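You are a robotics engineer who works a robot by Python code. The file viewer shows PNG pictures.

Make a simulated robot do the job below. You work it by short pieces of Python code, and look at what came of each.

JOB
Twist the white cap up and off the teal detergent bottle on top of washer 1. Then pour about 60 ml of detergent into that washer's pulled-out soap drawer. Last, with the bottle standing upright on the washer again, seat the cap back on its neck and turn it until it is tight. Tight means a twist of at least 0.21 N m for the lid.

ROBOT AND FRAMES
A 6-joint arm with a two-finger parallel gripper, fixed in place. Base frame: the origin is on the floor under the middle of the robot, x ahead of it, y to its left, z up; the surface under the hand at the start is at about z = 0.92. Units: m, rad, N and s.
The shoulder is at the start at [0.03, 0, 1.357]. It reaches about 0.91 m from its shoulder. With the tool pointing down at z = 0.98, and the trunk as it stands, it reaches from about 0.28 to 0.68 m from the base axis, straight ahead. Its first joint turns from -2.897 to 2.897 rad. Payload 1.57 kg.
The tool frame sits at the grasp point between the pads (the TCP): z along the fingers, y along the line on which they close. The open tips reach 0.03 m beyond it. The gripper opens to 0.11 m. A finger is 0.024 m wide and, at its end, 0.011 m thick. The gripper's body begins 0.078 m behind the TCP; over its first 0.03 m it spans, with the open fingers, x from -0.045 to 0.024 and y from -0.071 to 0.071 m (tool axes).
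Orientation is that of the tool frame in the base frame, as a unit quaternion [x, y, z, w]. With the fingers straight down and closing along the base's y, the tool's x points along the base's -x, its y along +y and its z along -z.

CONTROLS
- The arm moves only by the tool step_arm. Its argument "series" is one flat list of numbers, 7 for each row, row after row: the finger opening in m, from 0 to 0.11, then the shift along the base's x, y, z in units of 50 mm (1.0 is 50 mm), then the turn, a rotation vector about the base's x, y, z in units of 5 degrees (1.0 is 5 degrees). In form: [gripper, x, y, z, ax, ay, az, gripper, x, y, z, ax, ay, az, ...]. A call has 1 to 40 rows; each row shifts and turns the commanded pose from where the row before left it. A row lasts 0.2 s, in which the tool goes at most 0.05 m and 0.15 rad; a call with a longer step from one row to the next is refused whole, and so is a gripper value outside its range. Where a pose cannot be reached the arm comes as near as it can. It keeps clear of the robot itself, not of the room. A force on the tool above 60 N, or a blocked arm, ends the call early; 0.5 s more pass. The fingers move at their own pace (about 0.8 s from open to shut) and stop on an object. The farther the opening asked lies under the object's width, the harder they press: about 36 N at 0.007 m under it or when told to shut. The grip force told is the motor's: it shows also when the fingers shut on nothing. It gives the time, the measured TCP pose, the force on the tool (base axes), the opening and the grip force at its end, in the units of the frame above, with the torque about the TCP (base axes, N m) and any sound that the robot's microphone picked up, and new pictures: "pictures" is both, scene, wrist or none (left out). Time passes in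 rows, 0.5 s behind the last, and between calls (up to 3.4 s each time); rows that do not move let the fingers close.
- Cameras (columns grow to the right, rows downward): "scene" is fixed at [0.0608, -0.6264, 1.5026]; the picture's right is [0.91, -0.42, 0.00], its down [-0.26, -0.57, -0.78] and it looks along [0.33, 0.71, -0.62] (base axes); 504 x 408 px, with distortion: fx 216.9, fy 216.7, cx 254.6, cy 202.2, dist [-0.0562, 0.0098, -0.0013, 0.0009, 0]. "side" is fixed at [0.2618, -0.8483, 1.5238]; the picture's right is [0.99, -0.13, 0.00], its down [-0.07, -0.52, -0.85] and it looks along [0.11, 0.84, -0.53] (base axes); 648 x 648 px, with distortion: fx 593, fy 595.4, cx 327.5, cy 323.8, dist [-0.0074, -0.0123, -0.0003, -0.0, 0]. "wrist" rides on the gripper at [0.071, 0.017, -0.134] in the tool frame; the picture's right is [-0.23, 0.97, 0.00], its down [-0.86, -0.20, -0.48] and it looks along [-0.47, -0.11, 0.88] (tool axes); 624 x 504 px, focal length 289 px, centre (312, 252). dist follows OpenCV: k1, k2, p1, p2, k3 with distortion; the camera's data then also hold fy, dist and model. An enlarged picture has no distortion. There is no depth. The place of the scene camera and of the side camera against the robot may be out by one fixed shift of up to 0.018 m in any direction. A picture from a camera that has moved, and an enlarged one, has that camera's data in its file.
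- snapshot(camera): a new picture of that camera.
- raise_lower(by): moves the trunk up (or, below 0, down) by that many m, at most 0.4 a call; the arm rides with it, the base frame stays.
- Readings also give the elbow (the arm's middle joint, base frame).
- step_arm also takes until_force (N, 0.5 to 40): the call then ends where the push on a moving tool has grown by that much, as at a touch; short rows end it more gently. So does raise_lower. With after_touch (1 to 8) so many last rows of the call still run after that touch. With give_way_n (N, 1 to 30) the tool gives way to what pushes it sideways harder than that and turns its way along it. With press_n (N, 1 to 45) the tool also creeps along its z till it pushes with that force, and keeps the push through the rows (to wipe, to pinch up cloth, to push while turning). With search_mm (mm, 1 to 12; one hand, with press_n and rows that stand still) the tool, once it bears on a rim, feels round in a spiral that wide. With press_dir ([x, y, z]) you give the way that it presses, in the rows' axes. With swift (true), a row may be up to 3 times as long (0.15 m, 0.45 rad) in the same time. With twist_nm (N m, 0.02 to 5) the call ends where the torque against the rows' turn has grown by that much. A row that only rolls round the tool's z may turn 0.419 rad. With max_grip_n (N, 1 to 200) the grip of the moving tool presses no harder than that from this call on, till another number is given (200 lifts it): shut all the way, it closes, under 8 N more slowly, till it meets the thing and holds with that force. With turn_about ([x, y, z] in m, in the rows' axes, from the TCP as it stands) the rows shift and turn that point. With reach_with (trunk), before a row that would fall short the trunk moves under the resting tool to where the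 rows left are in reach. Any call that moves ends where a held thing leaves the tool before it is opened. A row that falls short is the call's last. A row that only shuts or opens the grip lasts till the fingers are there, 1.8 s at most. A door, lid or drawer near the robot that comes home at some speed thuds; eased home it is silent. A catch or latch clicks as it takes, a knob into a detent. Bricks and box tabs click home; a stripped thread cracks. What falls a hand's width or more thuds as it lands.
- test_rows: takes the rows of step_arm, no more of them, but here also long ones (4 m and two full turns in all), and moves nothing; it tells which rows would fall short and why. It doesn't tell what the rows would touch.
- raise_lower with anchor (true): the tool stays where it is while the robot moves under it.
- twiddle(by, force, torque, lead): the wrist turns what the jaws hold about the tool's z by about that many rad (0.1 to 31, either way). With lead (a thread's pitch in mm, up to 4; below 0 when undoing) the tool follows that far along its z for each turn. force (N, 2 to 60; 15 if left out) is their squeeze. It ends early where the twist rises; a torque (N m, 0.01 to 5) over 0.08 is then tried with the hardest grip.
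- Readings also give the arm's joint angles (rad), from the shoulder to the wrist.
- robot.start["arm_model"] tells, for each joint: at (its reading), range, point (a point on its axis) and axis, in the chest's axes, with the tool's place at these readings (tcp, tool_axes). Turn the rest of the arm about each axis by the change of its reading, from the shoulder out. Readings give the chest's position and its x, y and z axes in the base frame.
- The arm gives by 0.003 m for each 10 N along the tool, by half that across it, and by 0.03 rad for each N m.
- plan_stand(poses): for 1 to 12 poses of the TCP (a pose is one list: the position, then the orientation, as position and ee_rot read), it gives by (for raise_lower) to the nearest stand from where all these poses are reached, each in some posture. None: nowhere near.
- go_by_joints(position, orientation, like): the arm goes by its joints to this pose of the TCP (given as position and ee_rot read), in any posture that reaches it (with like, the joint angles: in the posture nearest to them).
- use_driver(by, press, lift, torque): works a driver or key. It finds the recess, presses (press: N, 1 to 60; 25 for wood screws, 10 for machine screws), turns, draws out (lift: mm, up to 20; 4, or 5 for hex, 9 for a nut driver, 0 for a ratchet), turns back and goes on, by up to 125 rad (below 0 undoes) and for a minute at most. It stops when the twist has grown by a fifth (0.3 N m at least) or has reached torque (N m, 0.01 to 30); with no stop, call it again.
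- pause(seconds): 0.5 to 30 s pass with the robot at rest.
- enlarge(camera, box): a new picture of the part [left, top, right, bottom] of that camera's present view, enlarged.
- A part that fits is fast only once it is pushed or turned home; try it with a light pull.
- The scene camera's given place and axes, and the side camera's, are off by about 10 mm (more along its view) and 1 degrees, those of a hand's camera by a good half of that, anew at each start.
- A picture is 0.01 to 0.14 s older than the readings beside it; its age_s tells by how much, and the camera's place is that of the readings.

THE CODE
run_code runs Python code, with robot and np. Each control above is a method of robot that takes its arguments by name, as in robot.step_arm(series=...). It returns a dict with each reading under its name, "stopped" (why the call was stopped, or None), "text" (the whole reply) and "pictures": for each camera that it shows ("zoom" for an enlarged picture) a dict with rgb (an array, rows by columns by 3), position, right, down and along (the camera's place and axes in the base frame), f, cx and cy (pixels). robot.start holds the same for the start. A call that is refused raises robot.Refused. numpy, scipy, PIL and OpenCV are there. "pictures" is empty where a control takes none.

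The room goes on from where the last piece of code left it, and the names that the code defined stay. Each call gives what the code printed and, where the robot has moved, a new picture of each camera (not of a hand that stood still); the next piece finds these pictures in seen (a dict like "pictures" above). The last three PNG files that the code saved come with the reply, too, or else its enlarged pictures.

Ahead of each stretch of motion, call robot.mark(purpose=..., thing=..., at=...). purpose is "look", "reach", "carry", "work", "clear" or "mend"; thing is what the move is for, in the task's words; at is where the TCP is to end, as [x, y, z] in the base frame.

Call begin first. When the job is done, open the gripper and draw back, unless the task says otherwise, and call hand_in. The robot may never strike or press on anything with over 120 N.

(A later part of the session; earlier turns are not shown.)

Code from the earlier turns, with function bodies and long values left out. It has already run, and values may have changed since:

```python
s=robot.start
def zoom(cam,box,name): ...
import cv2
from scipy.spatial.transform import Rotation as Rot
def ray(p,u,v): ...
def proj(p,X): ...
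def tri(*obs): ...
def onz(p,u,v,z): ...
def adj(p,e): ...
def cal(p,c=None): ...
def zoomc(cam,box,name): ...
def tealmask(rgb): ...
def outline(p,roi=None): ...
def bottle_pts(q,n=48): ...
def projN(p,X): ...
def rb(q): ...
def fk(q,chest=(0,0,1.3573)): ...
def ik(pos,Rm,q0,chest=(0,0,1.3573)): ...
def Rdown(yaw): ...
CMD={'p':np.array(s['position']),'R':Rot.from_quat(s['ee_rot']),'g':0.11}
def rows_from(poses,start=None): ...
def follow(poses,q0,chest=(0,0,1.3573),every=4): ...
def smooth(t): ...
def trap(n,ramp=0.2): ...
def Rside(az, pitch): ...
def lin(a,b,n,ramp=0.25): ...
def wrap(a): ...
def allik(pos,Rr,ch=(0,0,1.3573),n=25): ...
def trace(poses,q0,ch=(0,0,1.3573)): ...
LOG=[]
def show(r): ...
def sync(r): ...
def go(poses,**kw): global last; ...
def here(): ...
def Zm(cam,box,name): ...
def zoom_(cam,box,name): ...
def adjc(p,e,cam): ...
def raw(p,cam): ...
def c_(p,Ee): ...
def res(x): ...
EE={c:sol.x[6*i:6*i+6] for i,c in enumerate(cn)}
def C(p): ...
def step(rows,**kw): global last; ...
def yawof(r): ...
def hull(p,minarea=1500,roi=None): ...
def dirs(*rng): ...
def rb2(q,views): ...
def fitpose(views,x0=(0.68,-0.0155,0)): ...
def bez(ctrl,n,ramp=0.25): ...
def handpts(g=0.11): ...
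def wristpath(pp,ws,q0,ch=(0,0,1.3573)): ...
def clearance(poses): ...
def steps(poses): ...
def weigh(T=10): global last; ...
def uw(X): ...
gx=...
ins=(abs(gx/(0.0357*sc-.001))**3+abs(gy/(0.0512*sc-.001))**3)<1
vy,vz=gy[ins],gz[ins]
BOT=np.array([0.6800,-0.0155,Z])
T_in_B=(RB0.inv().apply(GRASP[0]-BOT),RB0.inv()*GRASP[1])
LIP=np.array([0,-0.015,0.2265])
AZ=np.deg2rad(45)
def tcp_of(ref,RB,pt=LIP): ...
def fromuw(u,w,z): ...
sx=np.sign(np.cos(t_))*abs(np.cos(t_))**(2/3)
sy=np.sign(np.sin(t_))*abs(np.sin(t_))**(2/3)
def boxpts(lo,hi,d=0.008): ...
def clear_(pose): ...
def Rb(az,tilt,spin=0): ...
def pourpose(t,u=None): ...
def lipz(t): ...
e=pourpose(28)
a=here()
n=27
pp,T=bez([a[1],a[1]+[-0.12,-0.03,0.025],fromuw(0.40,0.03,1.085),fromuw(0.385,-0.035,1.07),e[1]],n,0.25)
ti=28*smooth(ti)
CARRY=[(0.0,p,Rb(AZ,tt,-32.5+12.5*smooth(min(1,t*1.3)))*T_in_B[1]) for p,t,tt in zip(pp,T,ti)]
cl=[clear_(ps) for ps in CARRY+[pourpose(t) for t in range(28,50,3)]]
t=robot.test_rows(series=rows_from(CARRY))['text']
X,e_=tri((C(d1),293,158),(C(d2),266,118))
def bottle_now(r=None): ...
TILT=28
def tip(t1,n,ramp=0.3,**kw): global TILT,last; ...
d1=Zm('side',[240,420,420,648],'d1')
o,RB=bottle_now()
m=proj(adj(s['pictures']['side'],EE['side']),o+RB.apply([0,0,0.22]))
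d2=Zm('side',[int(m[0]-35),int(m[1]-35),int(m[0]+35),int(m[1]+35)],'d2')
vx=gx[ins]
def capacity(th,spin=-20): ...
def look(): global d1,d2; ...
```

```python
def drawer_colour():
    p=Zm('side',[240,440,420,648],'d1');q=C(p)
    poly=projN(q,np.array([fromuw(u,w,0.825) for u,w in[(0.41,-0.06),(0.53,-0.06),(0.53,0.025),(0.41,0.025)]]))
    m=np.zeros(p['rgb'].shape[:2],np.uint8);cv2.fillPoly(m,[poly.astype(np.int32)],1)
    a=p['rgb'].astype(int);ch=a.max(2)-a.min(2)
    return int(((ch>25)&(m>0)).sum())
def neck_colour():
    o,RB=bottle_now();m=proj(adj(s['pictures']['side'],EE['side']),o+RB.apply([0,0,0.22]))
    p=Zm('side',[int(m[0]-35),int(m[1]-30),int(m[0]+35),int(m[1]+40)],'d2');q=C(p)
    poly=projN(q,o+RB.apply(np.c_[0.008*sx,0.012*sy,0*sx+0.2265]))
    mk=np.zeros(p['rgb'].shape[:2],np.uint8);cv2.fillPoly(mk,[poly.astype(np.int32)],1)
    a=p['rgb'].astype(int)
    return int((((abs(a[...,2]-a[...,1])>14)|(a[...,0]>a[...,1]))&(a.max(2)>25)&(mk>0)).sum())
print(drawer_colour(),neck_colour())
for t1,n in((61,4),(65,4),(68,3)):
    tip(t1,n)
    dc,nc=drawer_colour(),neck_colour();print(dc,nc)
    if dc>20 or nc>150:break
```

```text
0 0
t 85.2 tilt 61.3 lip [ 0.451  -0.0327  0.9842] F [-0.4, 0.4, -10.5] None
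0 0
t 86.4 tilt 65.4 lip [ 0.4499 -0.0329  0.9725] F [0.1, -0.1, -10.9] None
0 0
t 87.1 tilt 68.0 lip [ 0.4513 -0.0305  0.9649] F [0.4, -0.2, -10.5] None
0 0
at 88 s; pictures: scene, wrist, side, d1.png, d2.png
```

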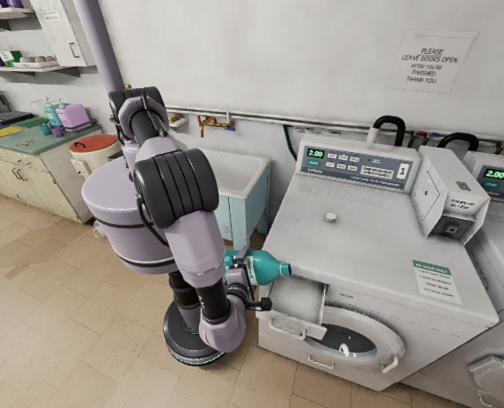

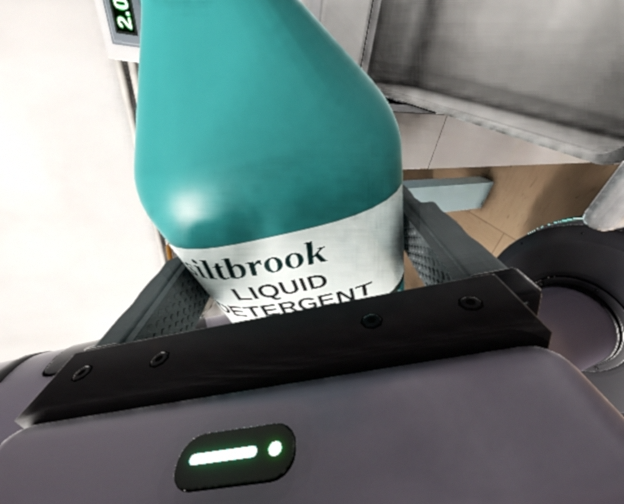

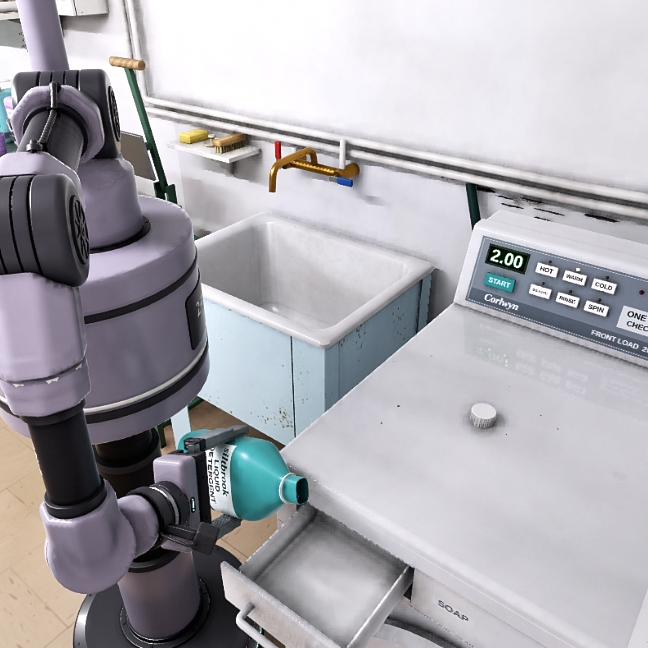

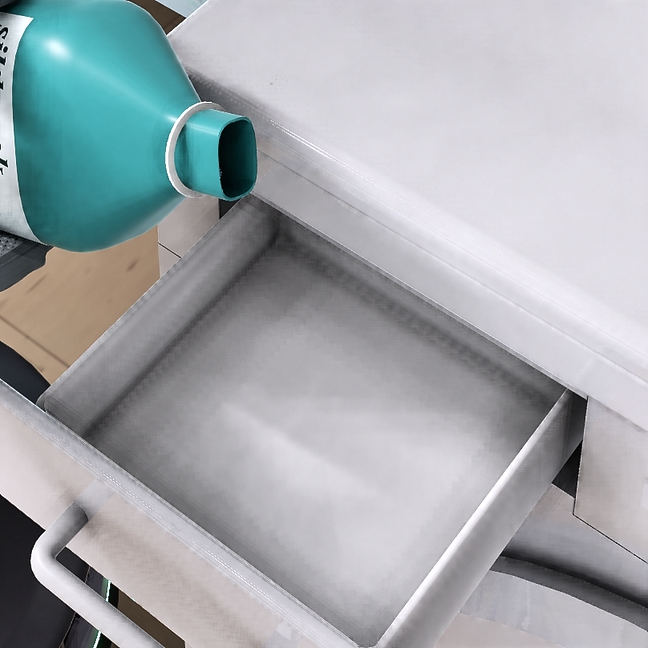

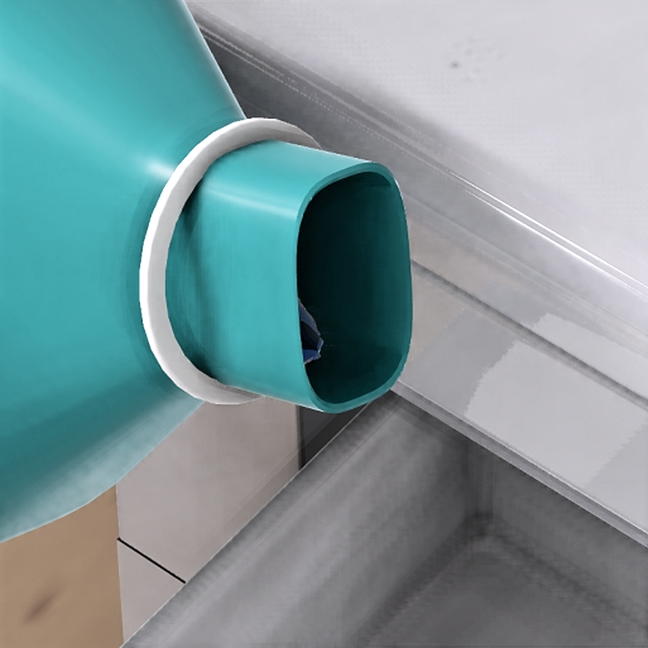

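```python
Wc=weigh(15)
tip(72.5,6)
Wd=weigh(1)
look()
```

```text
t 106.5 mean force [0.04, 0.01, -11.01] torque [-0.11, -0.02, 0.02] pos [0.2093, -0.2462, 0.9282] grip 0.1026
t 107.9 tilt 72.5 lip [ 0.4497 -0.0315  0.9537] F [-0.3, -0.2, -11.1] None
t 109.0 mean force [0.03, 0.21, -11.06] torque [-0.05, -0.03, 0.01] pos [0.2058, -0.2436, 0.9273] grip 0.1026
at 110 s; pictures: scene, wrist, side, d1.png, d2.png
```

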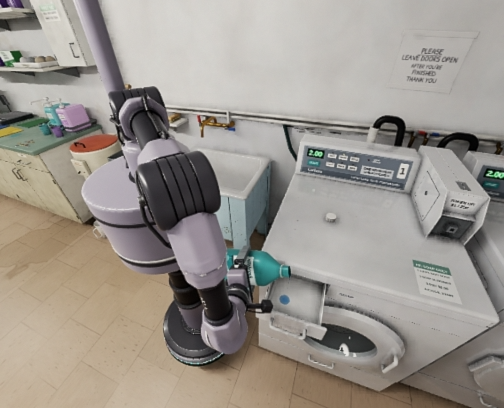

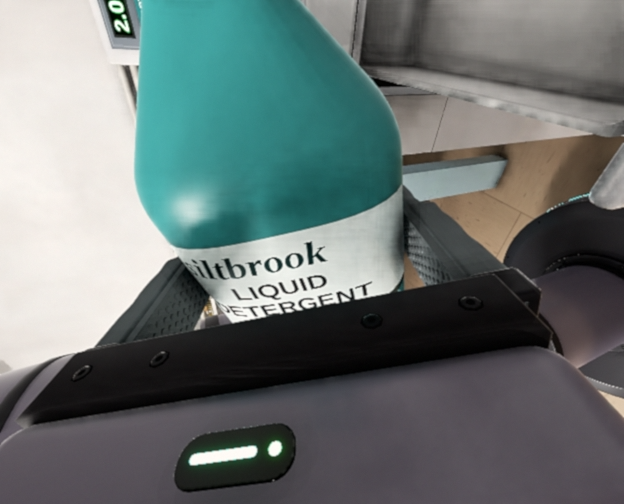

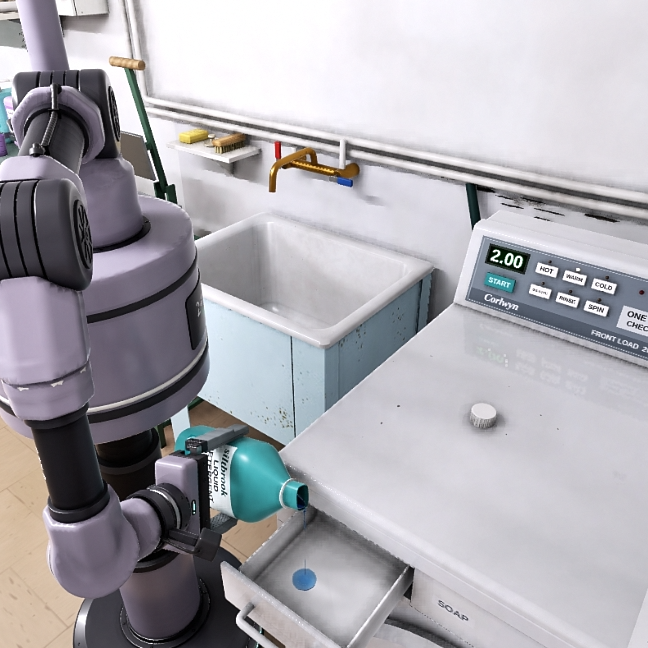

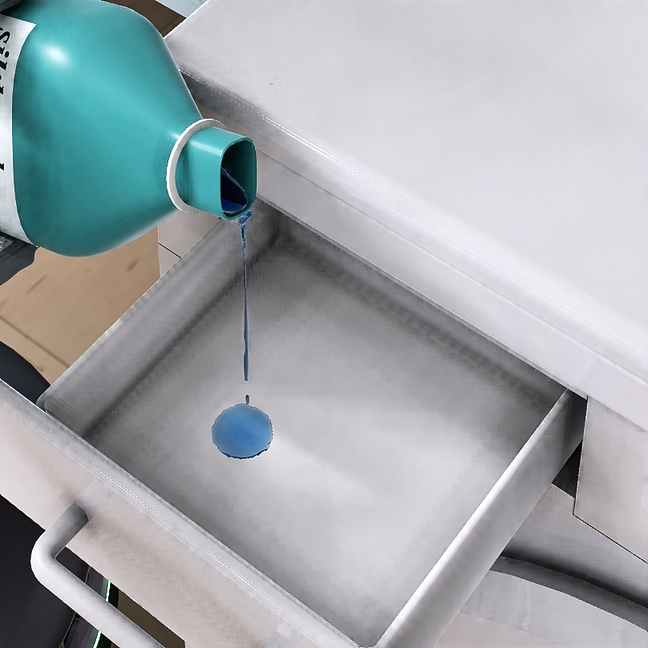

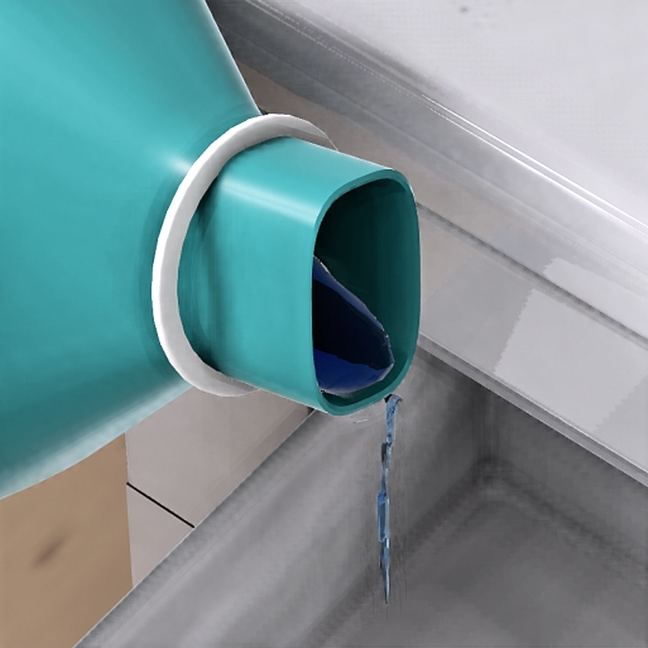

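```python
BASE=(11.05*10+11.04*12+10.98*3+11.03*2+11.01*15)/42;print('base',BASE)
HIST=[]
def puddle():
    p=Zm('side',[240,440,420,648],'d1');q=C(p);a=p['rgb'].astype(int)
    m=((a[...,2]-a[...,0]>30)&(a[...,2]-a[...,1]>10)).astype(np.uint8);m[:235]=0
    m=cv2.morphologyEx(m,cv2.MORPH_OPEN,np.ones((9,9),np.uint8))
    cs,_=cv2.findContours(m,cv2.RETR_EXTERNAL,cv2.CHAIN_APPROX_NONE)
    if not cs:return 0
    c=max(cs,key=cv2.contourArea)[::3,0];X=np.array([onz(q,u,v,0.815)[:2] for u,v in c]).astype(np.float32)
    return round(cv2.contourArea(X)*1e4,1)
def mon(T):
    global last
    r=robot.pause(seconds=T);last=r;ml=(BASE+r['mean force'][2])/9.81/1.03*1000;A=puddle()
    HIST.append((r['time_s'],T,ml,A,TILT));print('t',r['time_s'],'out ml',round(ml,1),'puddle cm2',A);return ml
tip(74.5,3)
for i in range(3):
    if mon(3)>45:break
look()
```

```text
base 11.026904761904762
t 111.2 tilt 74.7 lip [ 0.4507 -0.0327  0.9476] F [-0.3, 0.6, -11.9] None
t 114.2 out ml 23.4 puddle cm2 70.9
t 117.3 out ml 19.5 puddle cm2 70.9
t 120.3 out ml 43.2 puddle cm2 70.8
at 120 s; pictures: scene, wrist, side, d1.png, d2.png
```

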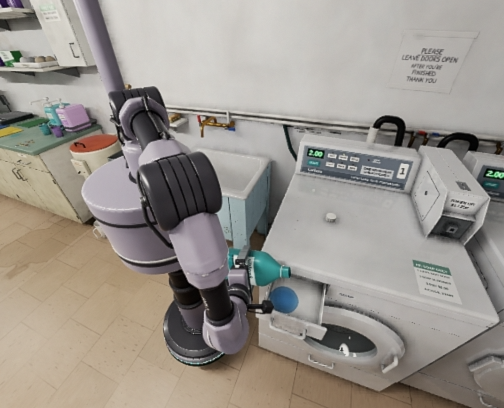

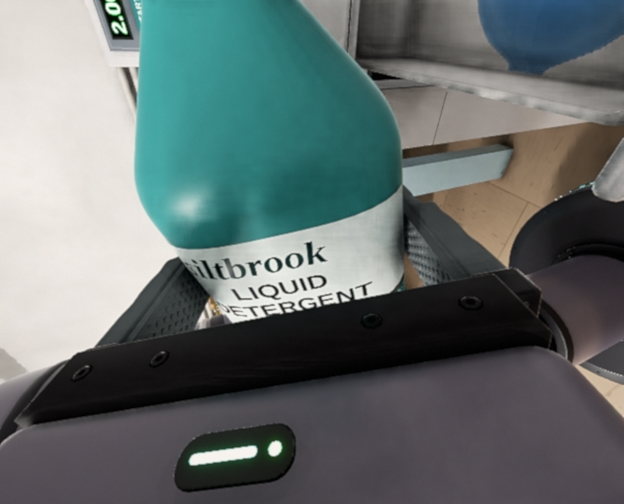

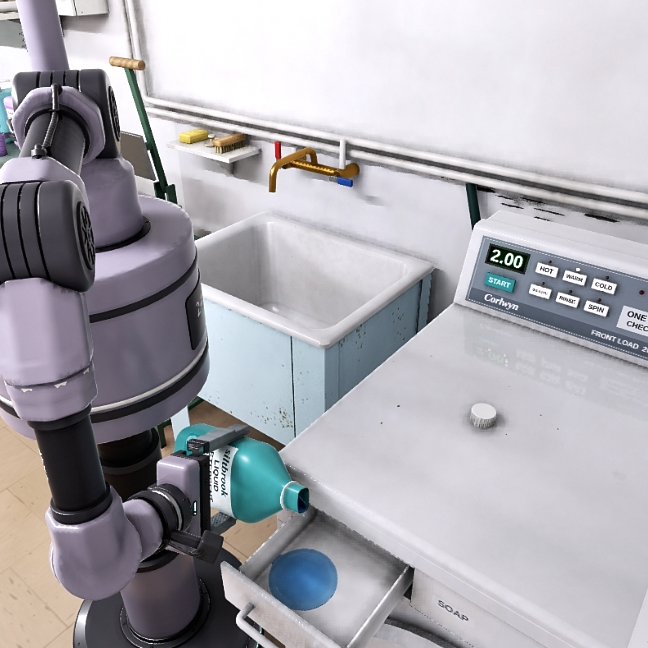

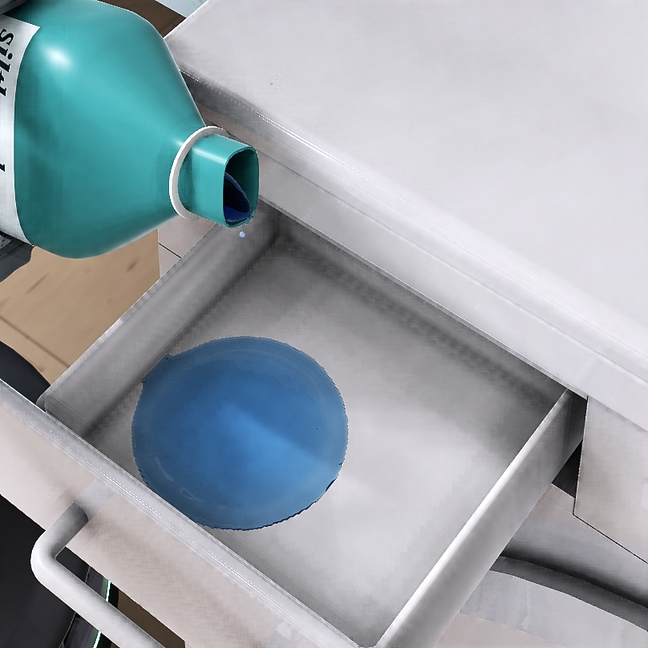

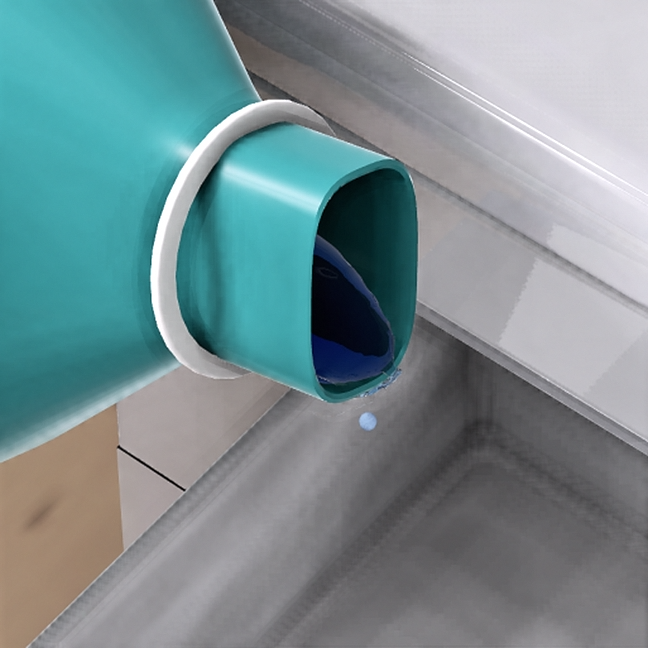

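```python
mon(25)
look()
```

```text
t 145.3 out ml 22.5 puddle cm2 70.8
at 145 s; pictures: scene, wrist, side, d1.png, d2.png
```

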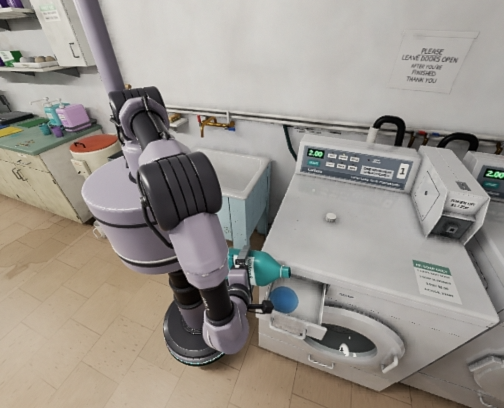

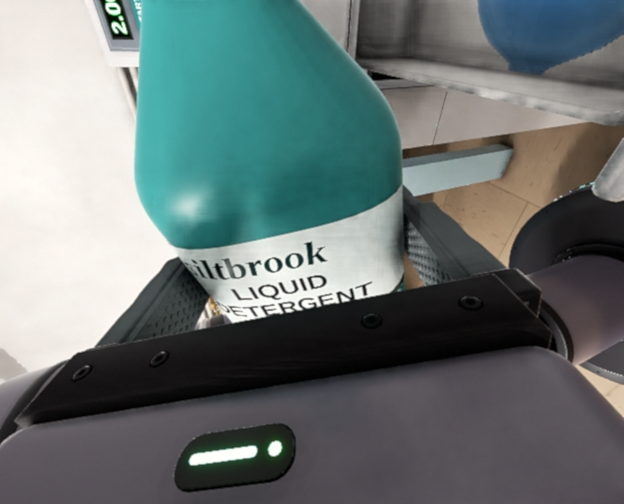

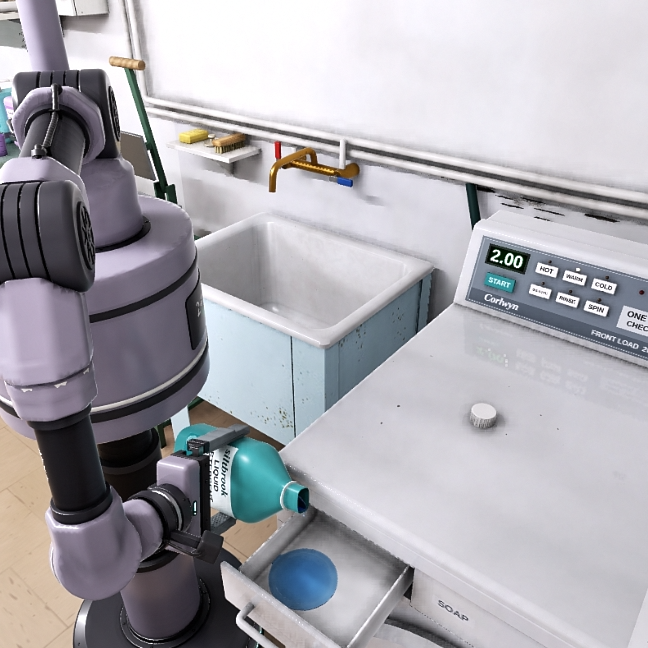

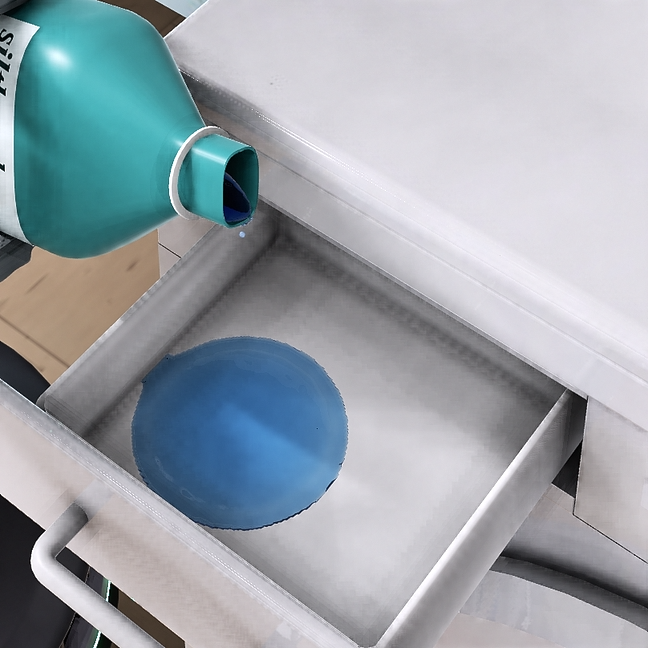

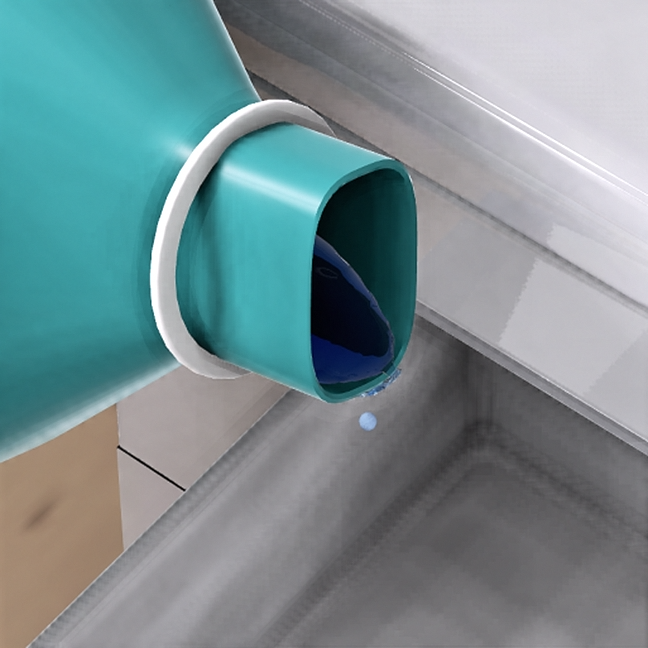

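```python
tip(76.0,3)
e1=Zm('side',[240,440,420,648],'e1')
r=robot.pause(seconds=2);last=r;print(r['mean force'],puddle())
mon(20)
look()
```

```text
t 146.5 tilt 76.1 lip [ 0.4506 -0.0306  0.9463] F [0.3, -0.8, -10.9] None
[-0.15, 0.1, -10.46] 119.5
t 169.7 out ml 53.1 puddle cm2 132.5
at 170 s; pictures: scene, wrist, side, e1.png, d1.png, d2.png
```

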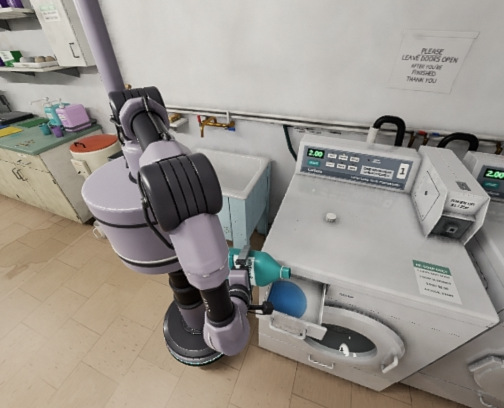

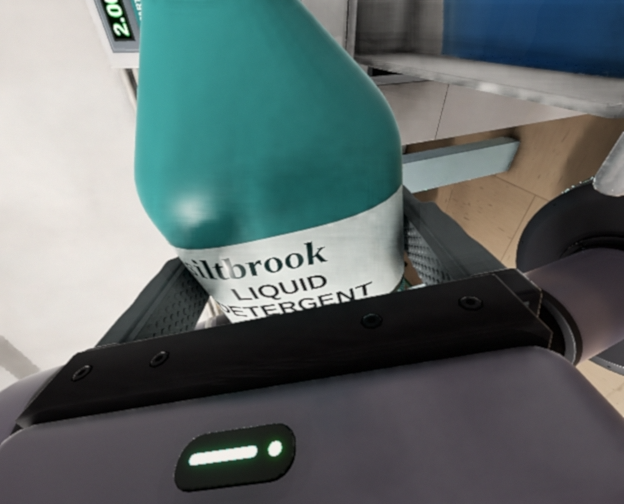

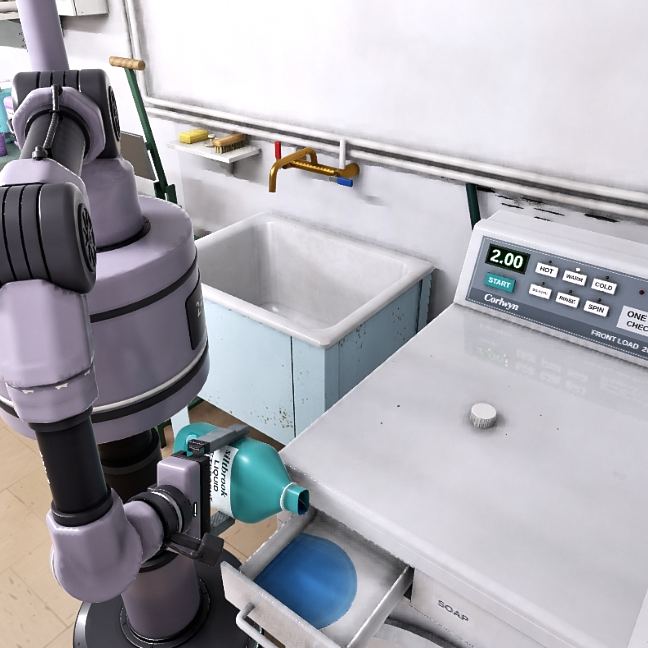

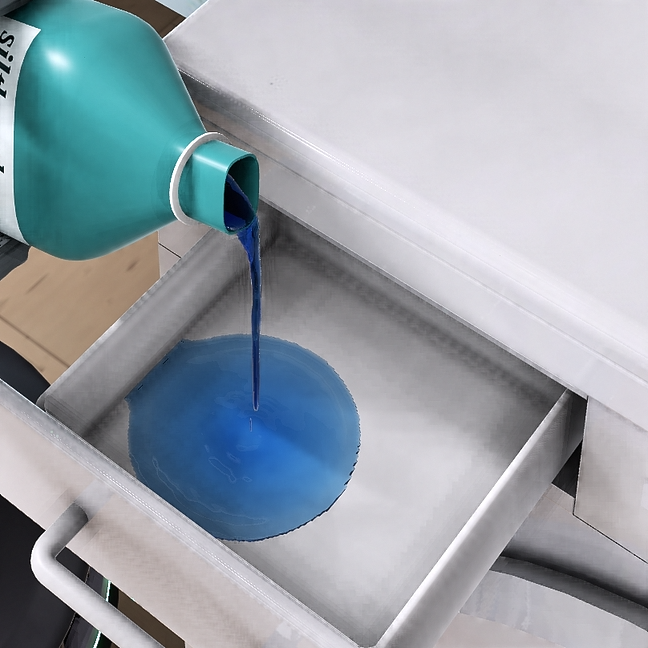

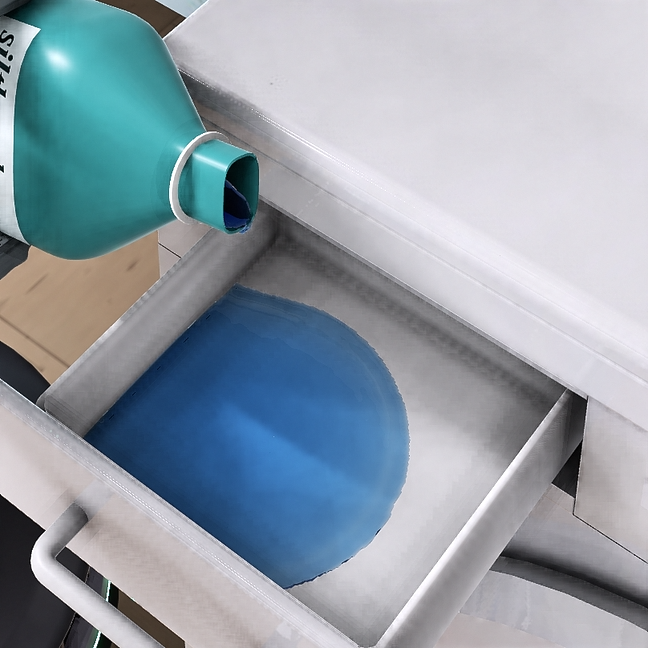

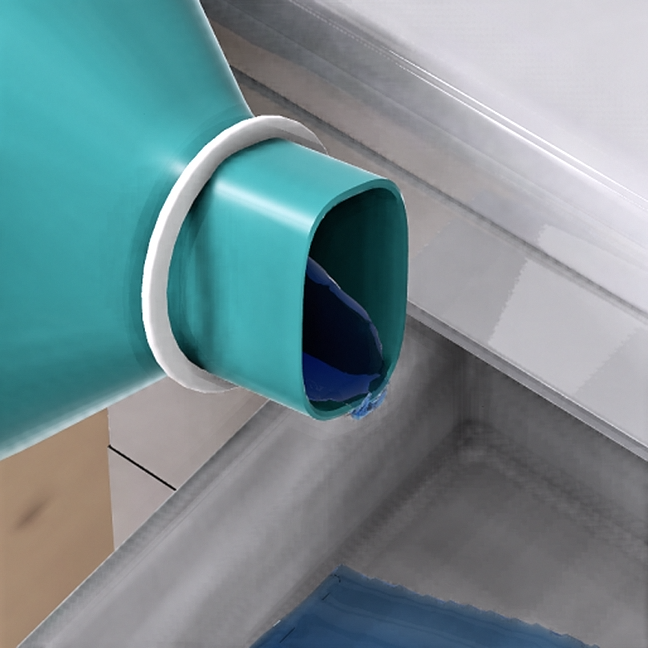

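```python
m2=mon(25)
est=(53.1*20+m2*25)/45;print('estimate',est)
d=(60-est)/21
if d>0.15:
    tip(TILT+d,2)
    r=robot.pause(seconds=3);last=r
    mon(30)
look()
```

```text
t 194.7 out ml 52.1 puddle cm2 132.5
estimate 52.57032626949591
t 195.4 tilt 76.4 lip [ 0.4504 -0.031   0.946 ] F [-0.1, -0.1, -9.7] None
t 228.5 out ml 66.0 puddle cm2 162.8
at 228 s; pictures: scene, wrist, side, d1.png, d2.png
```

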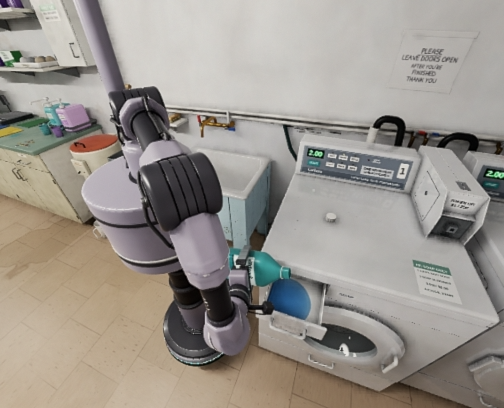

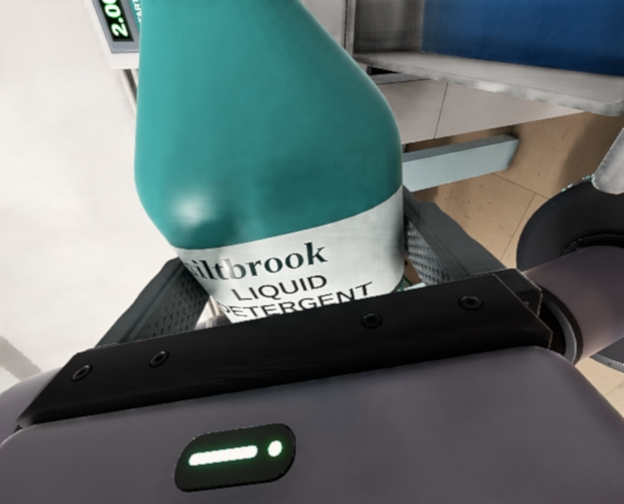

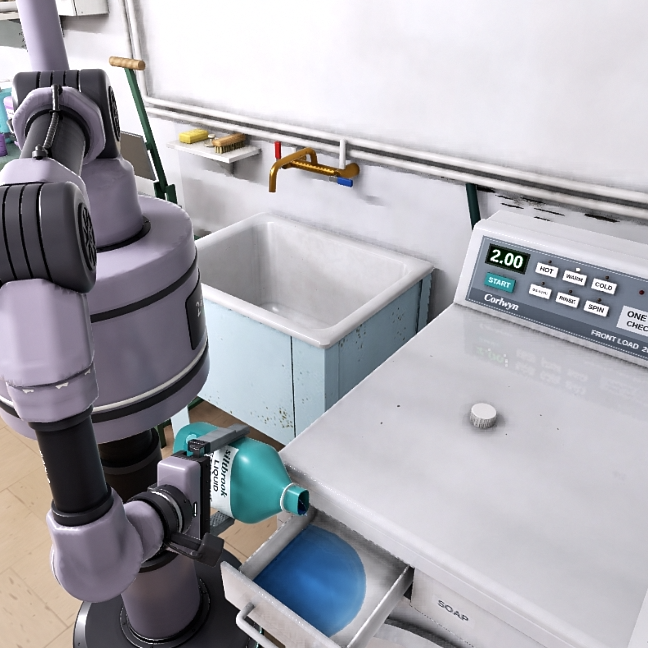

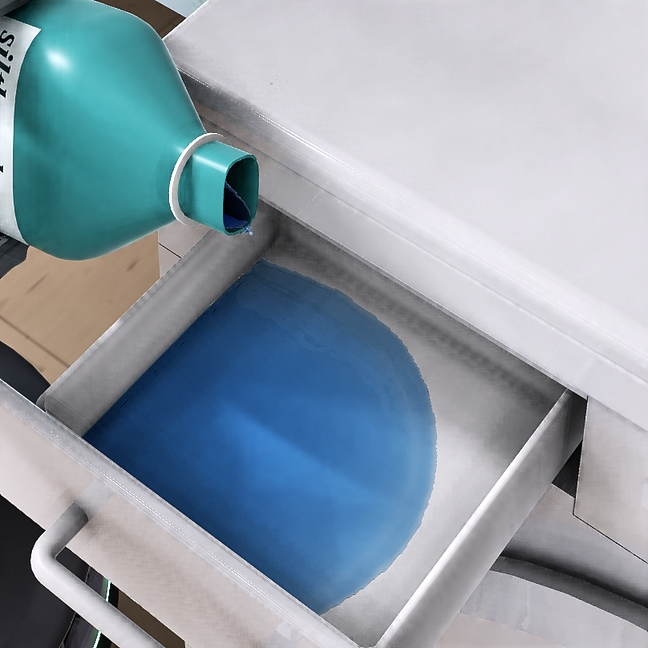

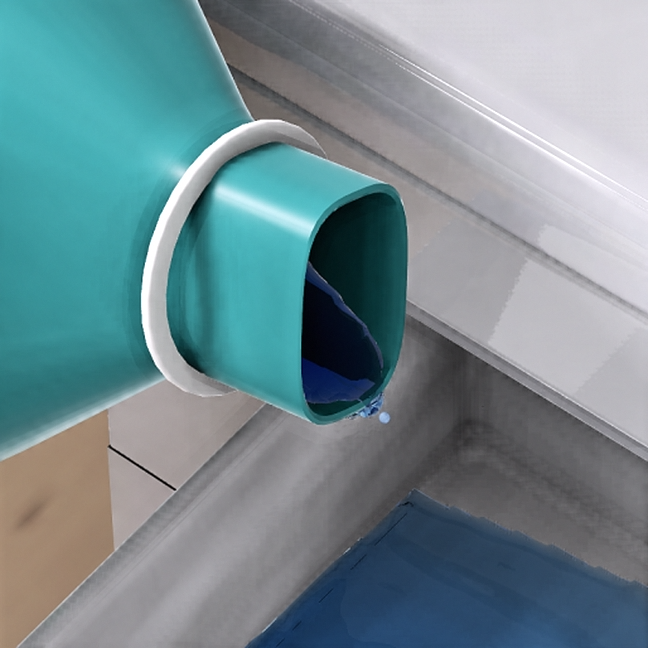

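```python
byaw2=np.deg2rad(5);RB2=Rot.from_euler('z',byaw2)
END=tcp_of(BOT+[0,0,0.010],RB2,np.zeros(3))
e=pourpose(28)
# tip back, flowing into the carry
n1=13;v=np.minimum(1,(np.arange(n1)+0.5)/4);v[-3:]*=[0.95,0.85,0.75];tt=TILT-(TILT-28)*np.cumsum(v)/v.sum()
BACK1=[pourpose(t) for t in tt]
n=27
ctrl=[e[1],fromuw(0.385,-0.035,1.07),fromuw(0.40,0.03,1.085),END[1]+[-0.10,-0.03,0.075],END[1]+[0,0,0.05],END[1]]
from math import comb
t=np.linspace(0,1,600);m=len(ctrl)-1;ctrl=np.array(ctrl)
Bz=sum(comb(m,i)*((1-t)**(m-i)*t**i)[:,None]*ctrl[i] for i in range(m+1));L=np.r_[0,np.cumsum(np.linalg.norm(np.diff(Bz,axis=0),axis=1))]
v=np.minimum(np.minimum(1,0.35+np.arange(n)/8),(n-np.arange(n)-0.5)/8);T=np.cumsum(v)/v.sum()
pp=[np.array([np.interp(x*L[-1],L,Bz[:,k]) for k in range(3)]) for x in T]
ti=28*(1-np.clip(np.arange(1,n+1)/14,0,1))**1.7
BACK2=[(0.0,p,Rb(AZ,t_,-20-20*smooth(np.clip((x-0.15)/0.8,0,1)))*T_in_B[1]) for p,x,t_ in zip(pp,T,ti)]
ALL=BACK1+BACK2
cl=[clear_(ps) for ps in ALL];print(cl[::3],min(cl[:-3],key=lambda x:x[1]));steps(ALL);trace(ALL,last['joint angles'])
t=robot.test_rows(series=rows_from(ALL))['text'];print(t)
assert 'every row' in t and min(c[1] for c in cl[:-3])>0.015
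robot.mark(purpose='carry',thing='teal detergent bottle',at=[float(x) for x in END[1]-[0,0,0.01]])
r=go(ALL)
Wf=weigh(20);print('out ml',(BASE+Wf[2])/9.81/1.03*1000)
f1=Zm('side',[430,210,600,400],'f1')
f2=Zm('side',[200,440,440,648],'f2')
```

```text
[('hand-front', 0.02), ('hand-front', 0.019), ('hand-drawer', 0.021), ('bottle-washer', 0.025), ('bottle-washer', 0.021), ('bottle-washer', 0.023), ('bottle-washer', 0.038), ('bottle-washer', 0.056), ('bottle-washer', 0.065), ('bottle-cap', 0.056), ('bottle-cap', 0.049), ('bottle-washer', 0.048), ('bottle-washer', 0.025), ('bottle-washer', 0.01)] ('hand-front', 0.018)
max shift 0.027297092531086323 max turn 0.07999364084427493 n 40
   end [ 0.09  1.35  0.    1.67  0.22 -1.41 -2.71] err 0.0 maxstep 0.15 lim margin [1.36 0.51 0.36 0.86 1.11 0.18] min|j6| 1.41
every row is in reach
{'time_s': 237.1, 'position': [0.6785, -0.0171, 1.0243], 'ee_rot': [0.793, 0.034, 0.608, -0.031], 'wrist_force': [-0.8, -0.6, -10.4], 'wrist_torque': [0.01, 0.05, -0.05], 'grip_width': 0.1026, 'gripper_force': 24.5, 'joint angles': [0.091, 1.347, 0.0, 1.677, 0.211, -1.414, -2.707], 'chest position': [0.0008, 0.0004, 1.3573], 'stopped': None}
["joints allow a turn about the tool's z of: [5.585, -0.175]"]
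t 257.1 mean force [0.02, 0.07, -10.32] torque [0.0, 0.03, 0.0] pos [0.6786, -0.0169, 1.0238] grip 0.1026
out ml 69.96078520083145
at 257 s; pictures: scene, wrist, side, f1.png, f2.png
```

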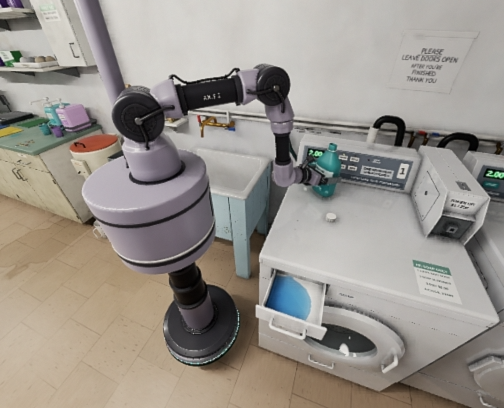

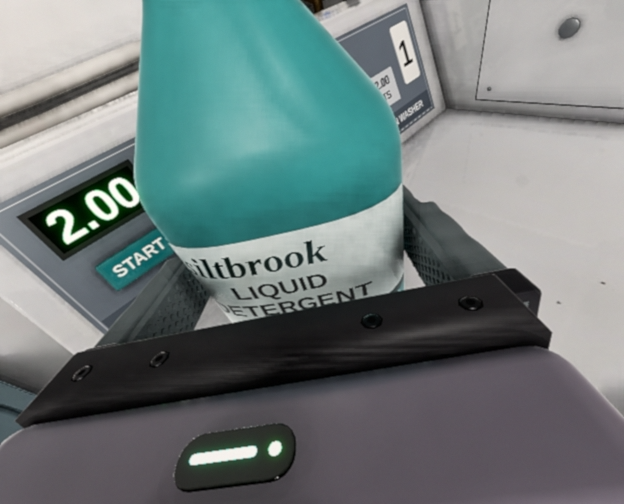

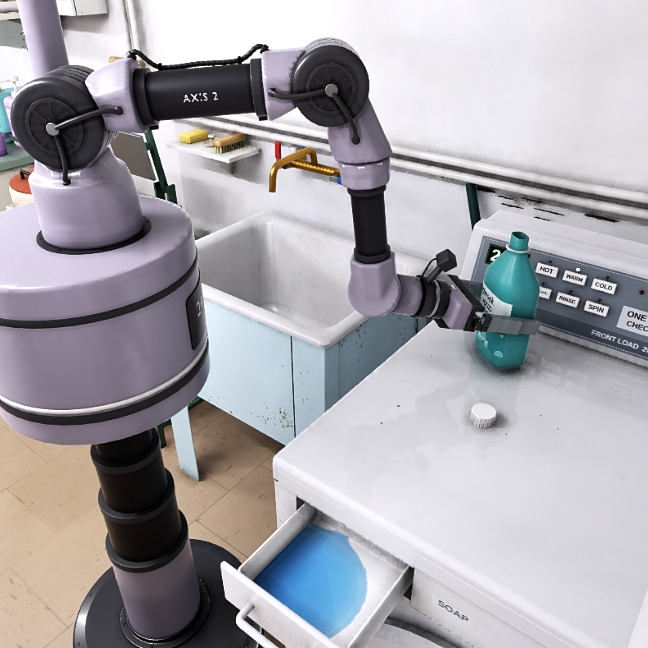

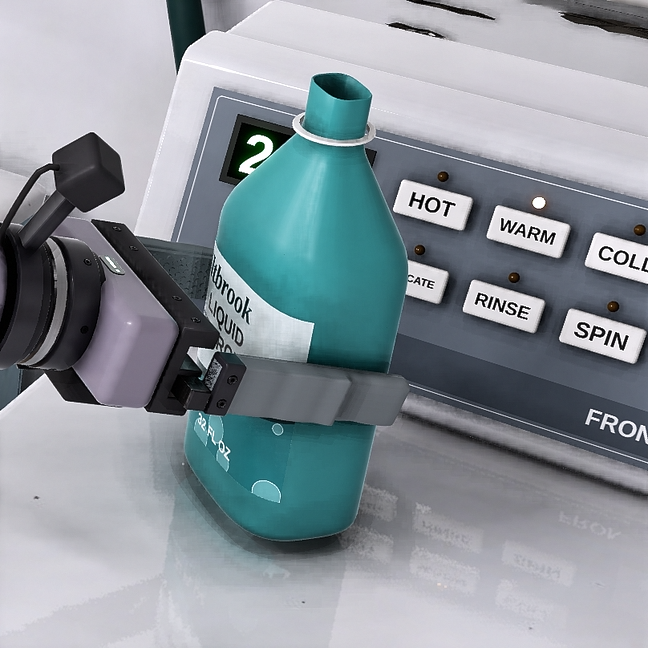

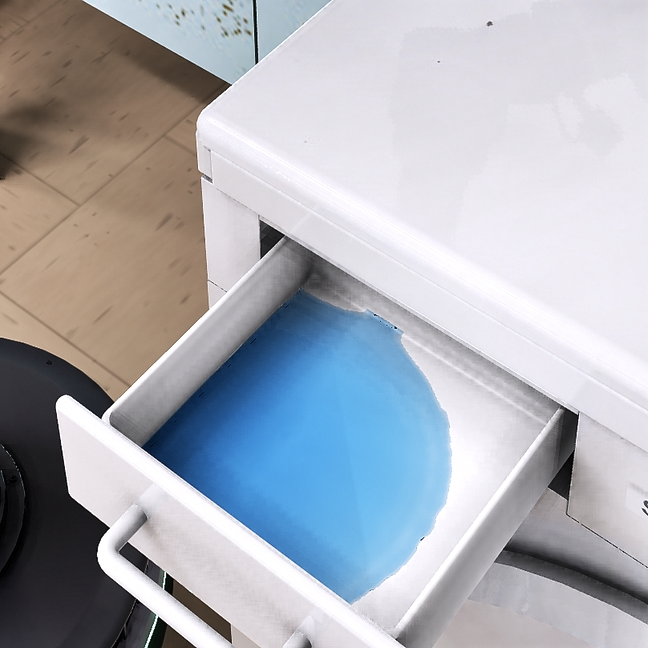

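```python
Wg=weigh(20);print('out ml',(BASE+Wg[2])/9.81/1.03*1000,'puddle',puddle())
pb=CMD['p'].copy()
r=step([[0,0,0,-0.05,0,0,0]]*7,until_force=8)
r=robot.pause(seconds=0.5);last=r;show(r)
```

```text
t 277.1 mean force [0.0, 0.0, -10.32] torque [-0.01, 0.01, 0.03] pos [0.6786, -0.0169, 1.0238] grip 0.1026
out ml 69.96078520083145 puddle 167.5
{'time_s': 278.9, 'position': [0.6781, -0.0161, 1.013], 'ee_rot': [0.792, 0.035, 0.608, -0.03], 'wrist_force': [-0.1, -0.1, -7.8], 'wrist_torque': [-0.02, 0.01, 0.02], 'grip_width': 0.1026, 'gripper_force': 25.3, 'joint angles': [0.091, 1.377, 0.0, 1.653, 0.215, -1.424, -2.707], 'chest position': [0.0007, 0.0005, 1.3572], 'stopped': "stopped in row 6: the force on the tool changed by as much as was asked; the commanded pose now lies on the row's line, as far along as the tool got"}
["joints allow a turn about the tool's z of: [5.585, -0.175]", "stopped in row 6: the force on the tool changed by as much as was asked; the commanded pose now lies on the row's line, as far along as the tool got"]
{'time_s': 279.4, 'position': [0.678, -0.0158, 1.013], 'ee_rot': [0.792, 0.034, 0.609, -0.029], 'wrist_force': [0.9, 0.4, -9.9], 'mean force': [0.18, -0.89, -8.26], 'wrist_torque': [-0.05, 0.08, 0.02], 'grip_width': 0.1026, 'gripper_force': 25.4, 'joint angles': [0.091, 1.377, 0.0, 1.655, 0.216, -1.426, -2.707], 'chest position': [0.0007, 0.0003, 1.3572], 'stopped': None}
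at 279 s; pictures: scene, wrist, side, d1.png
```

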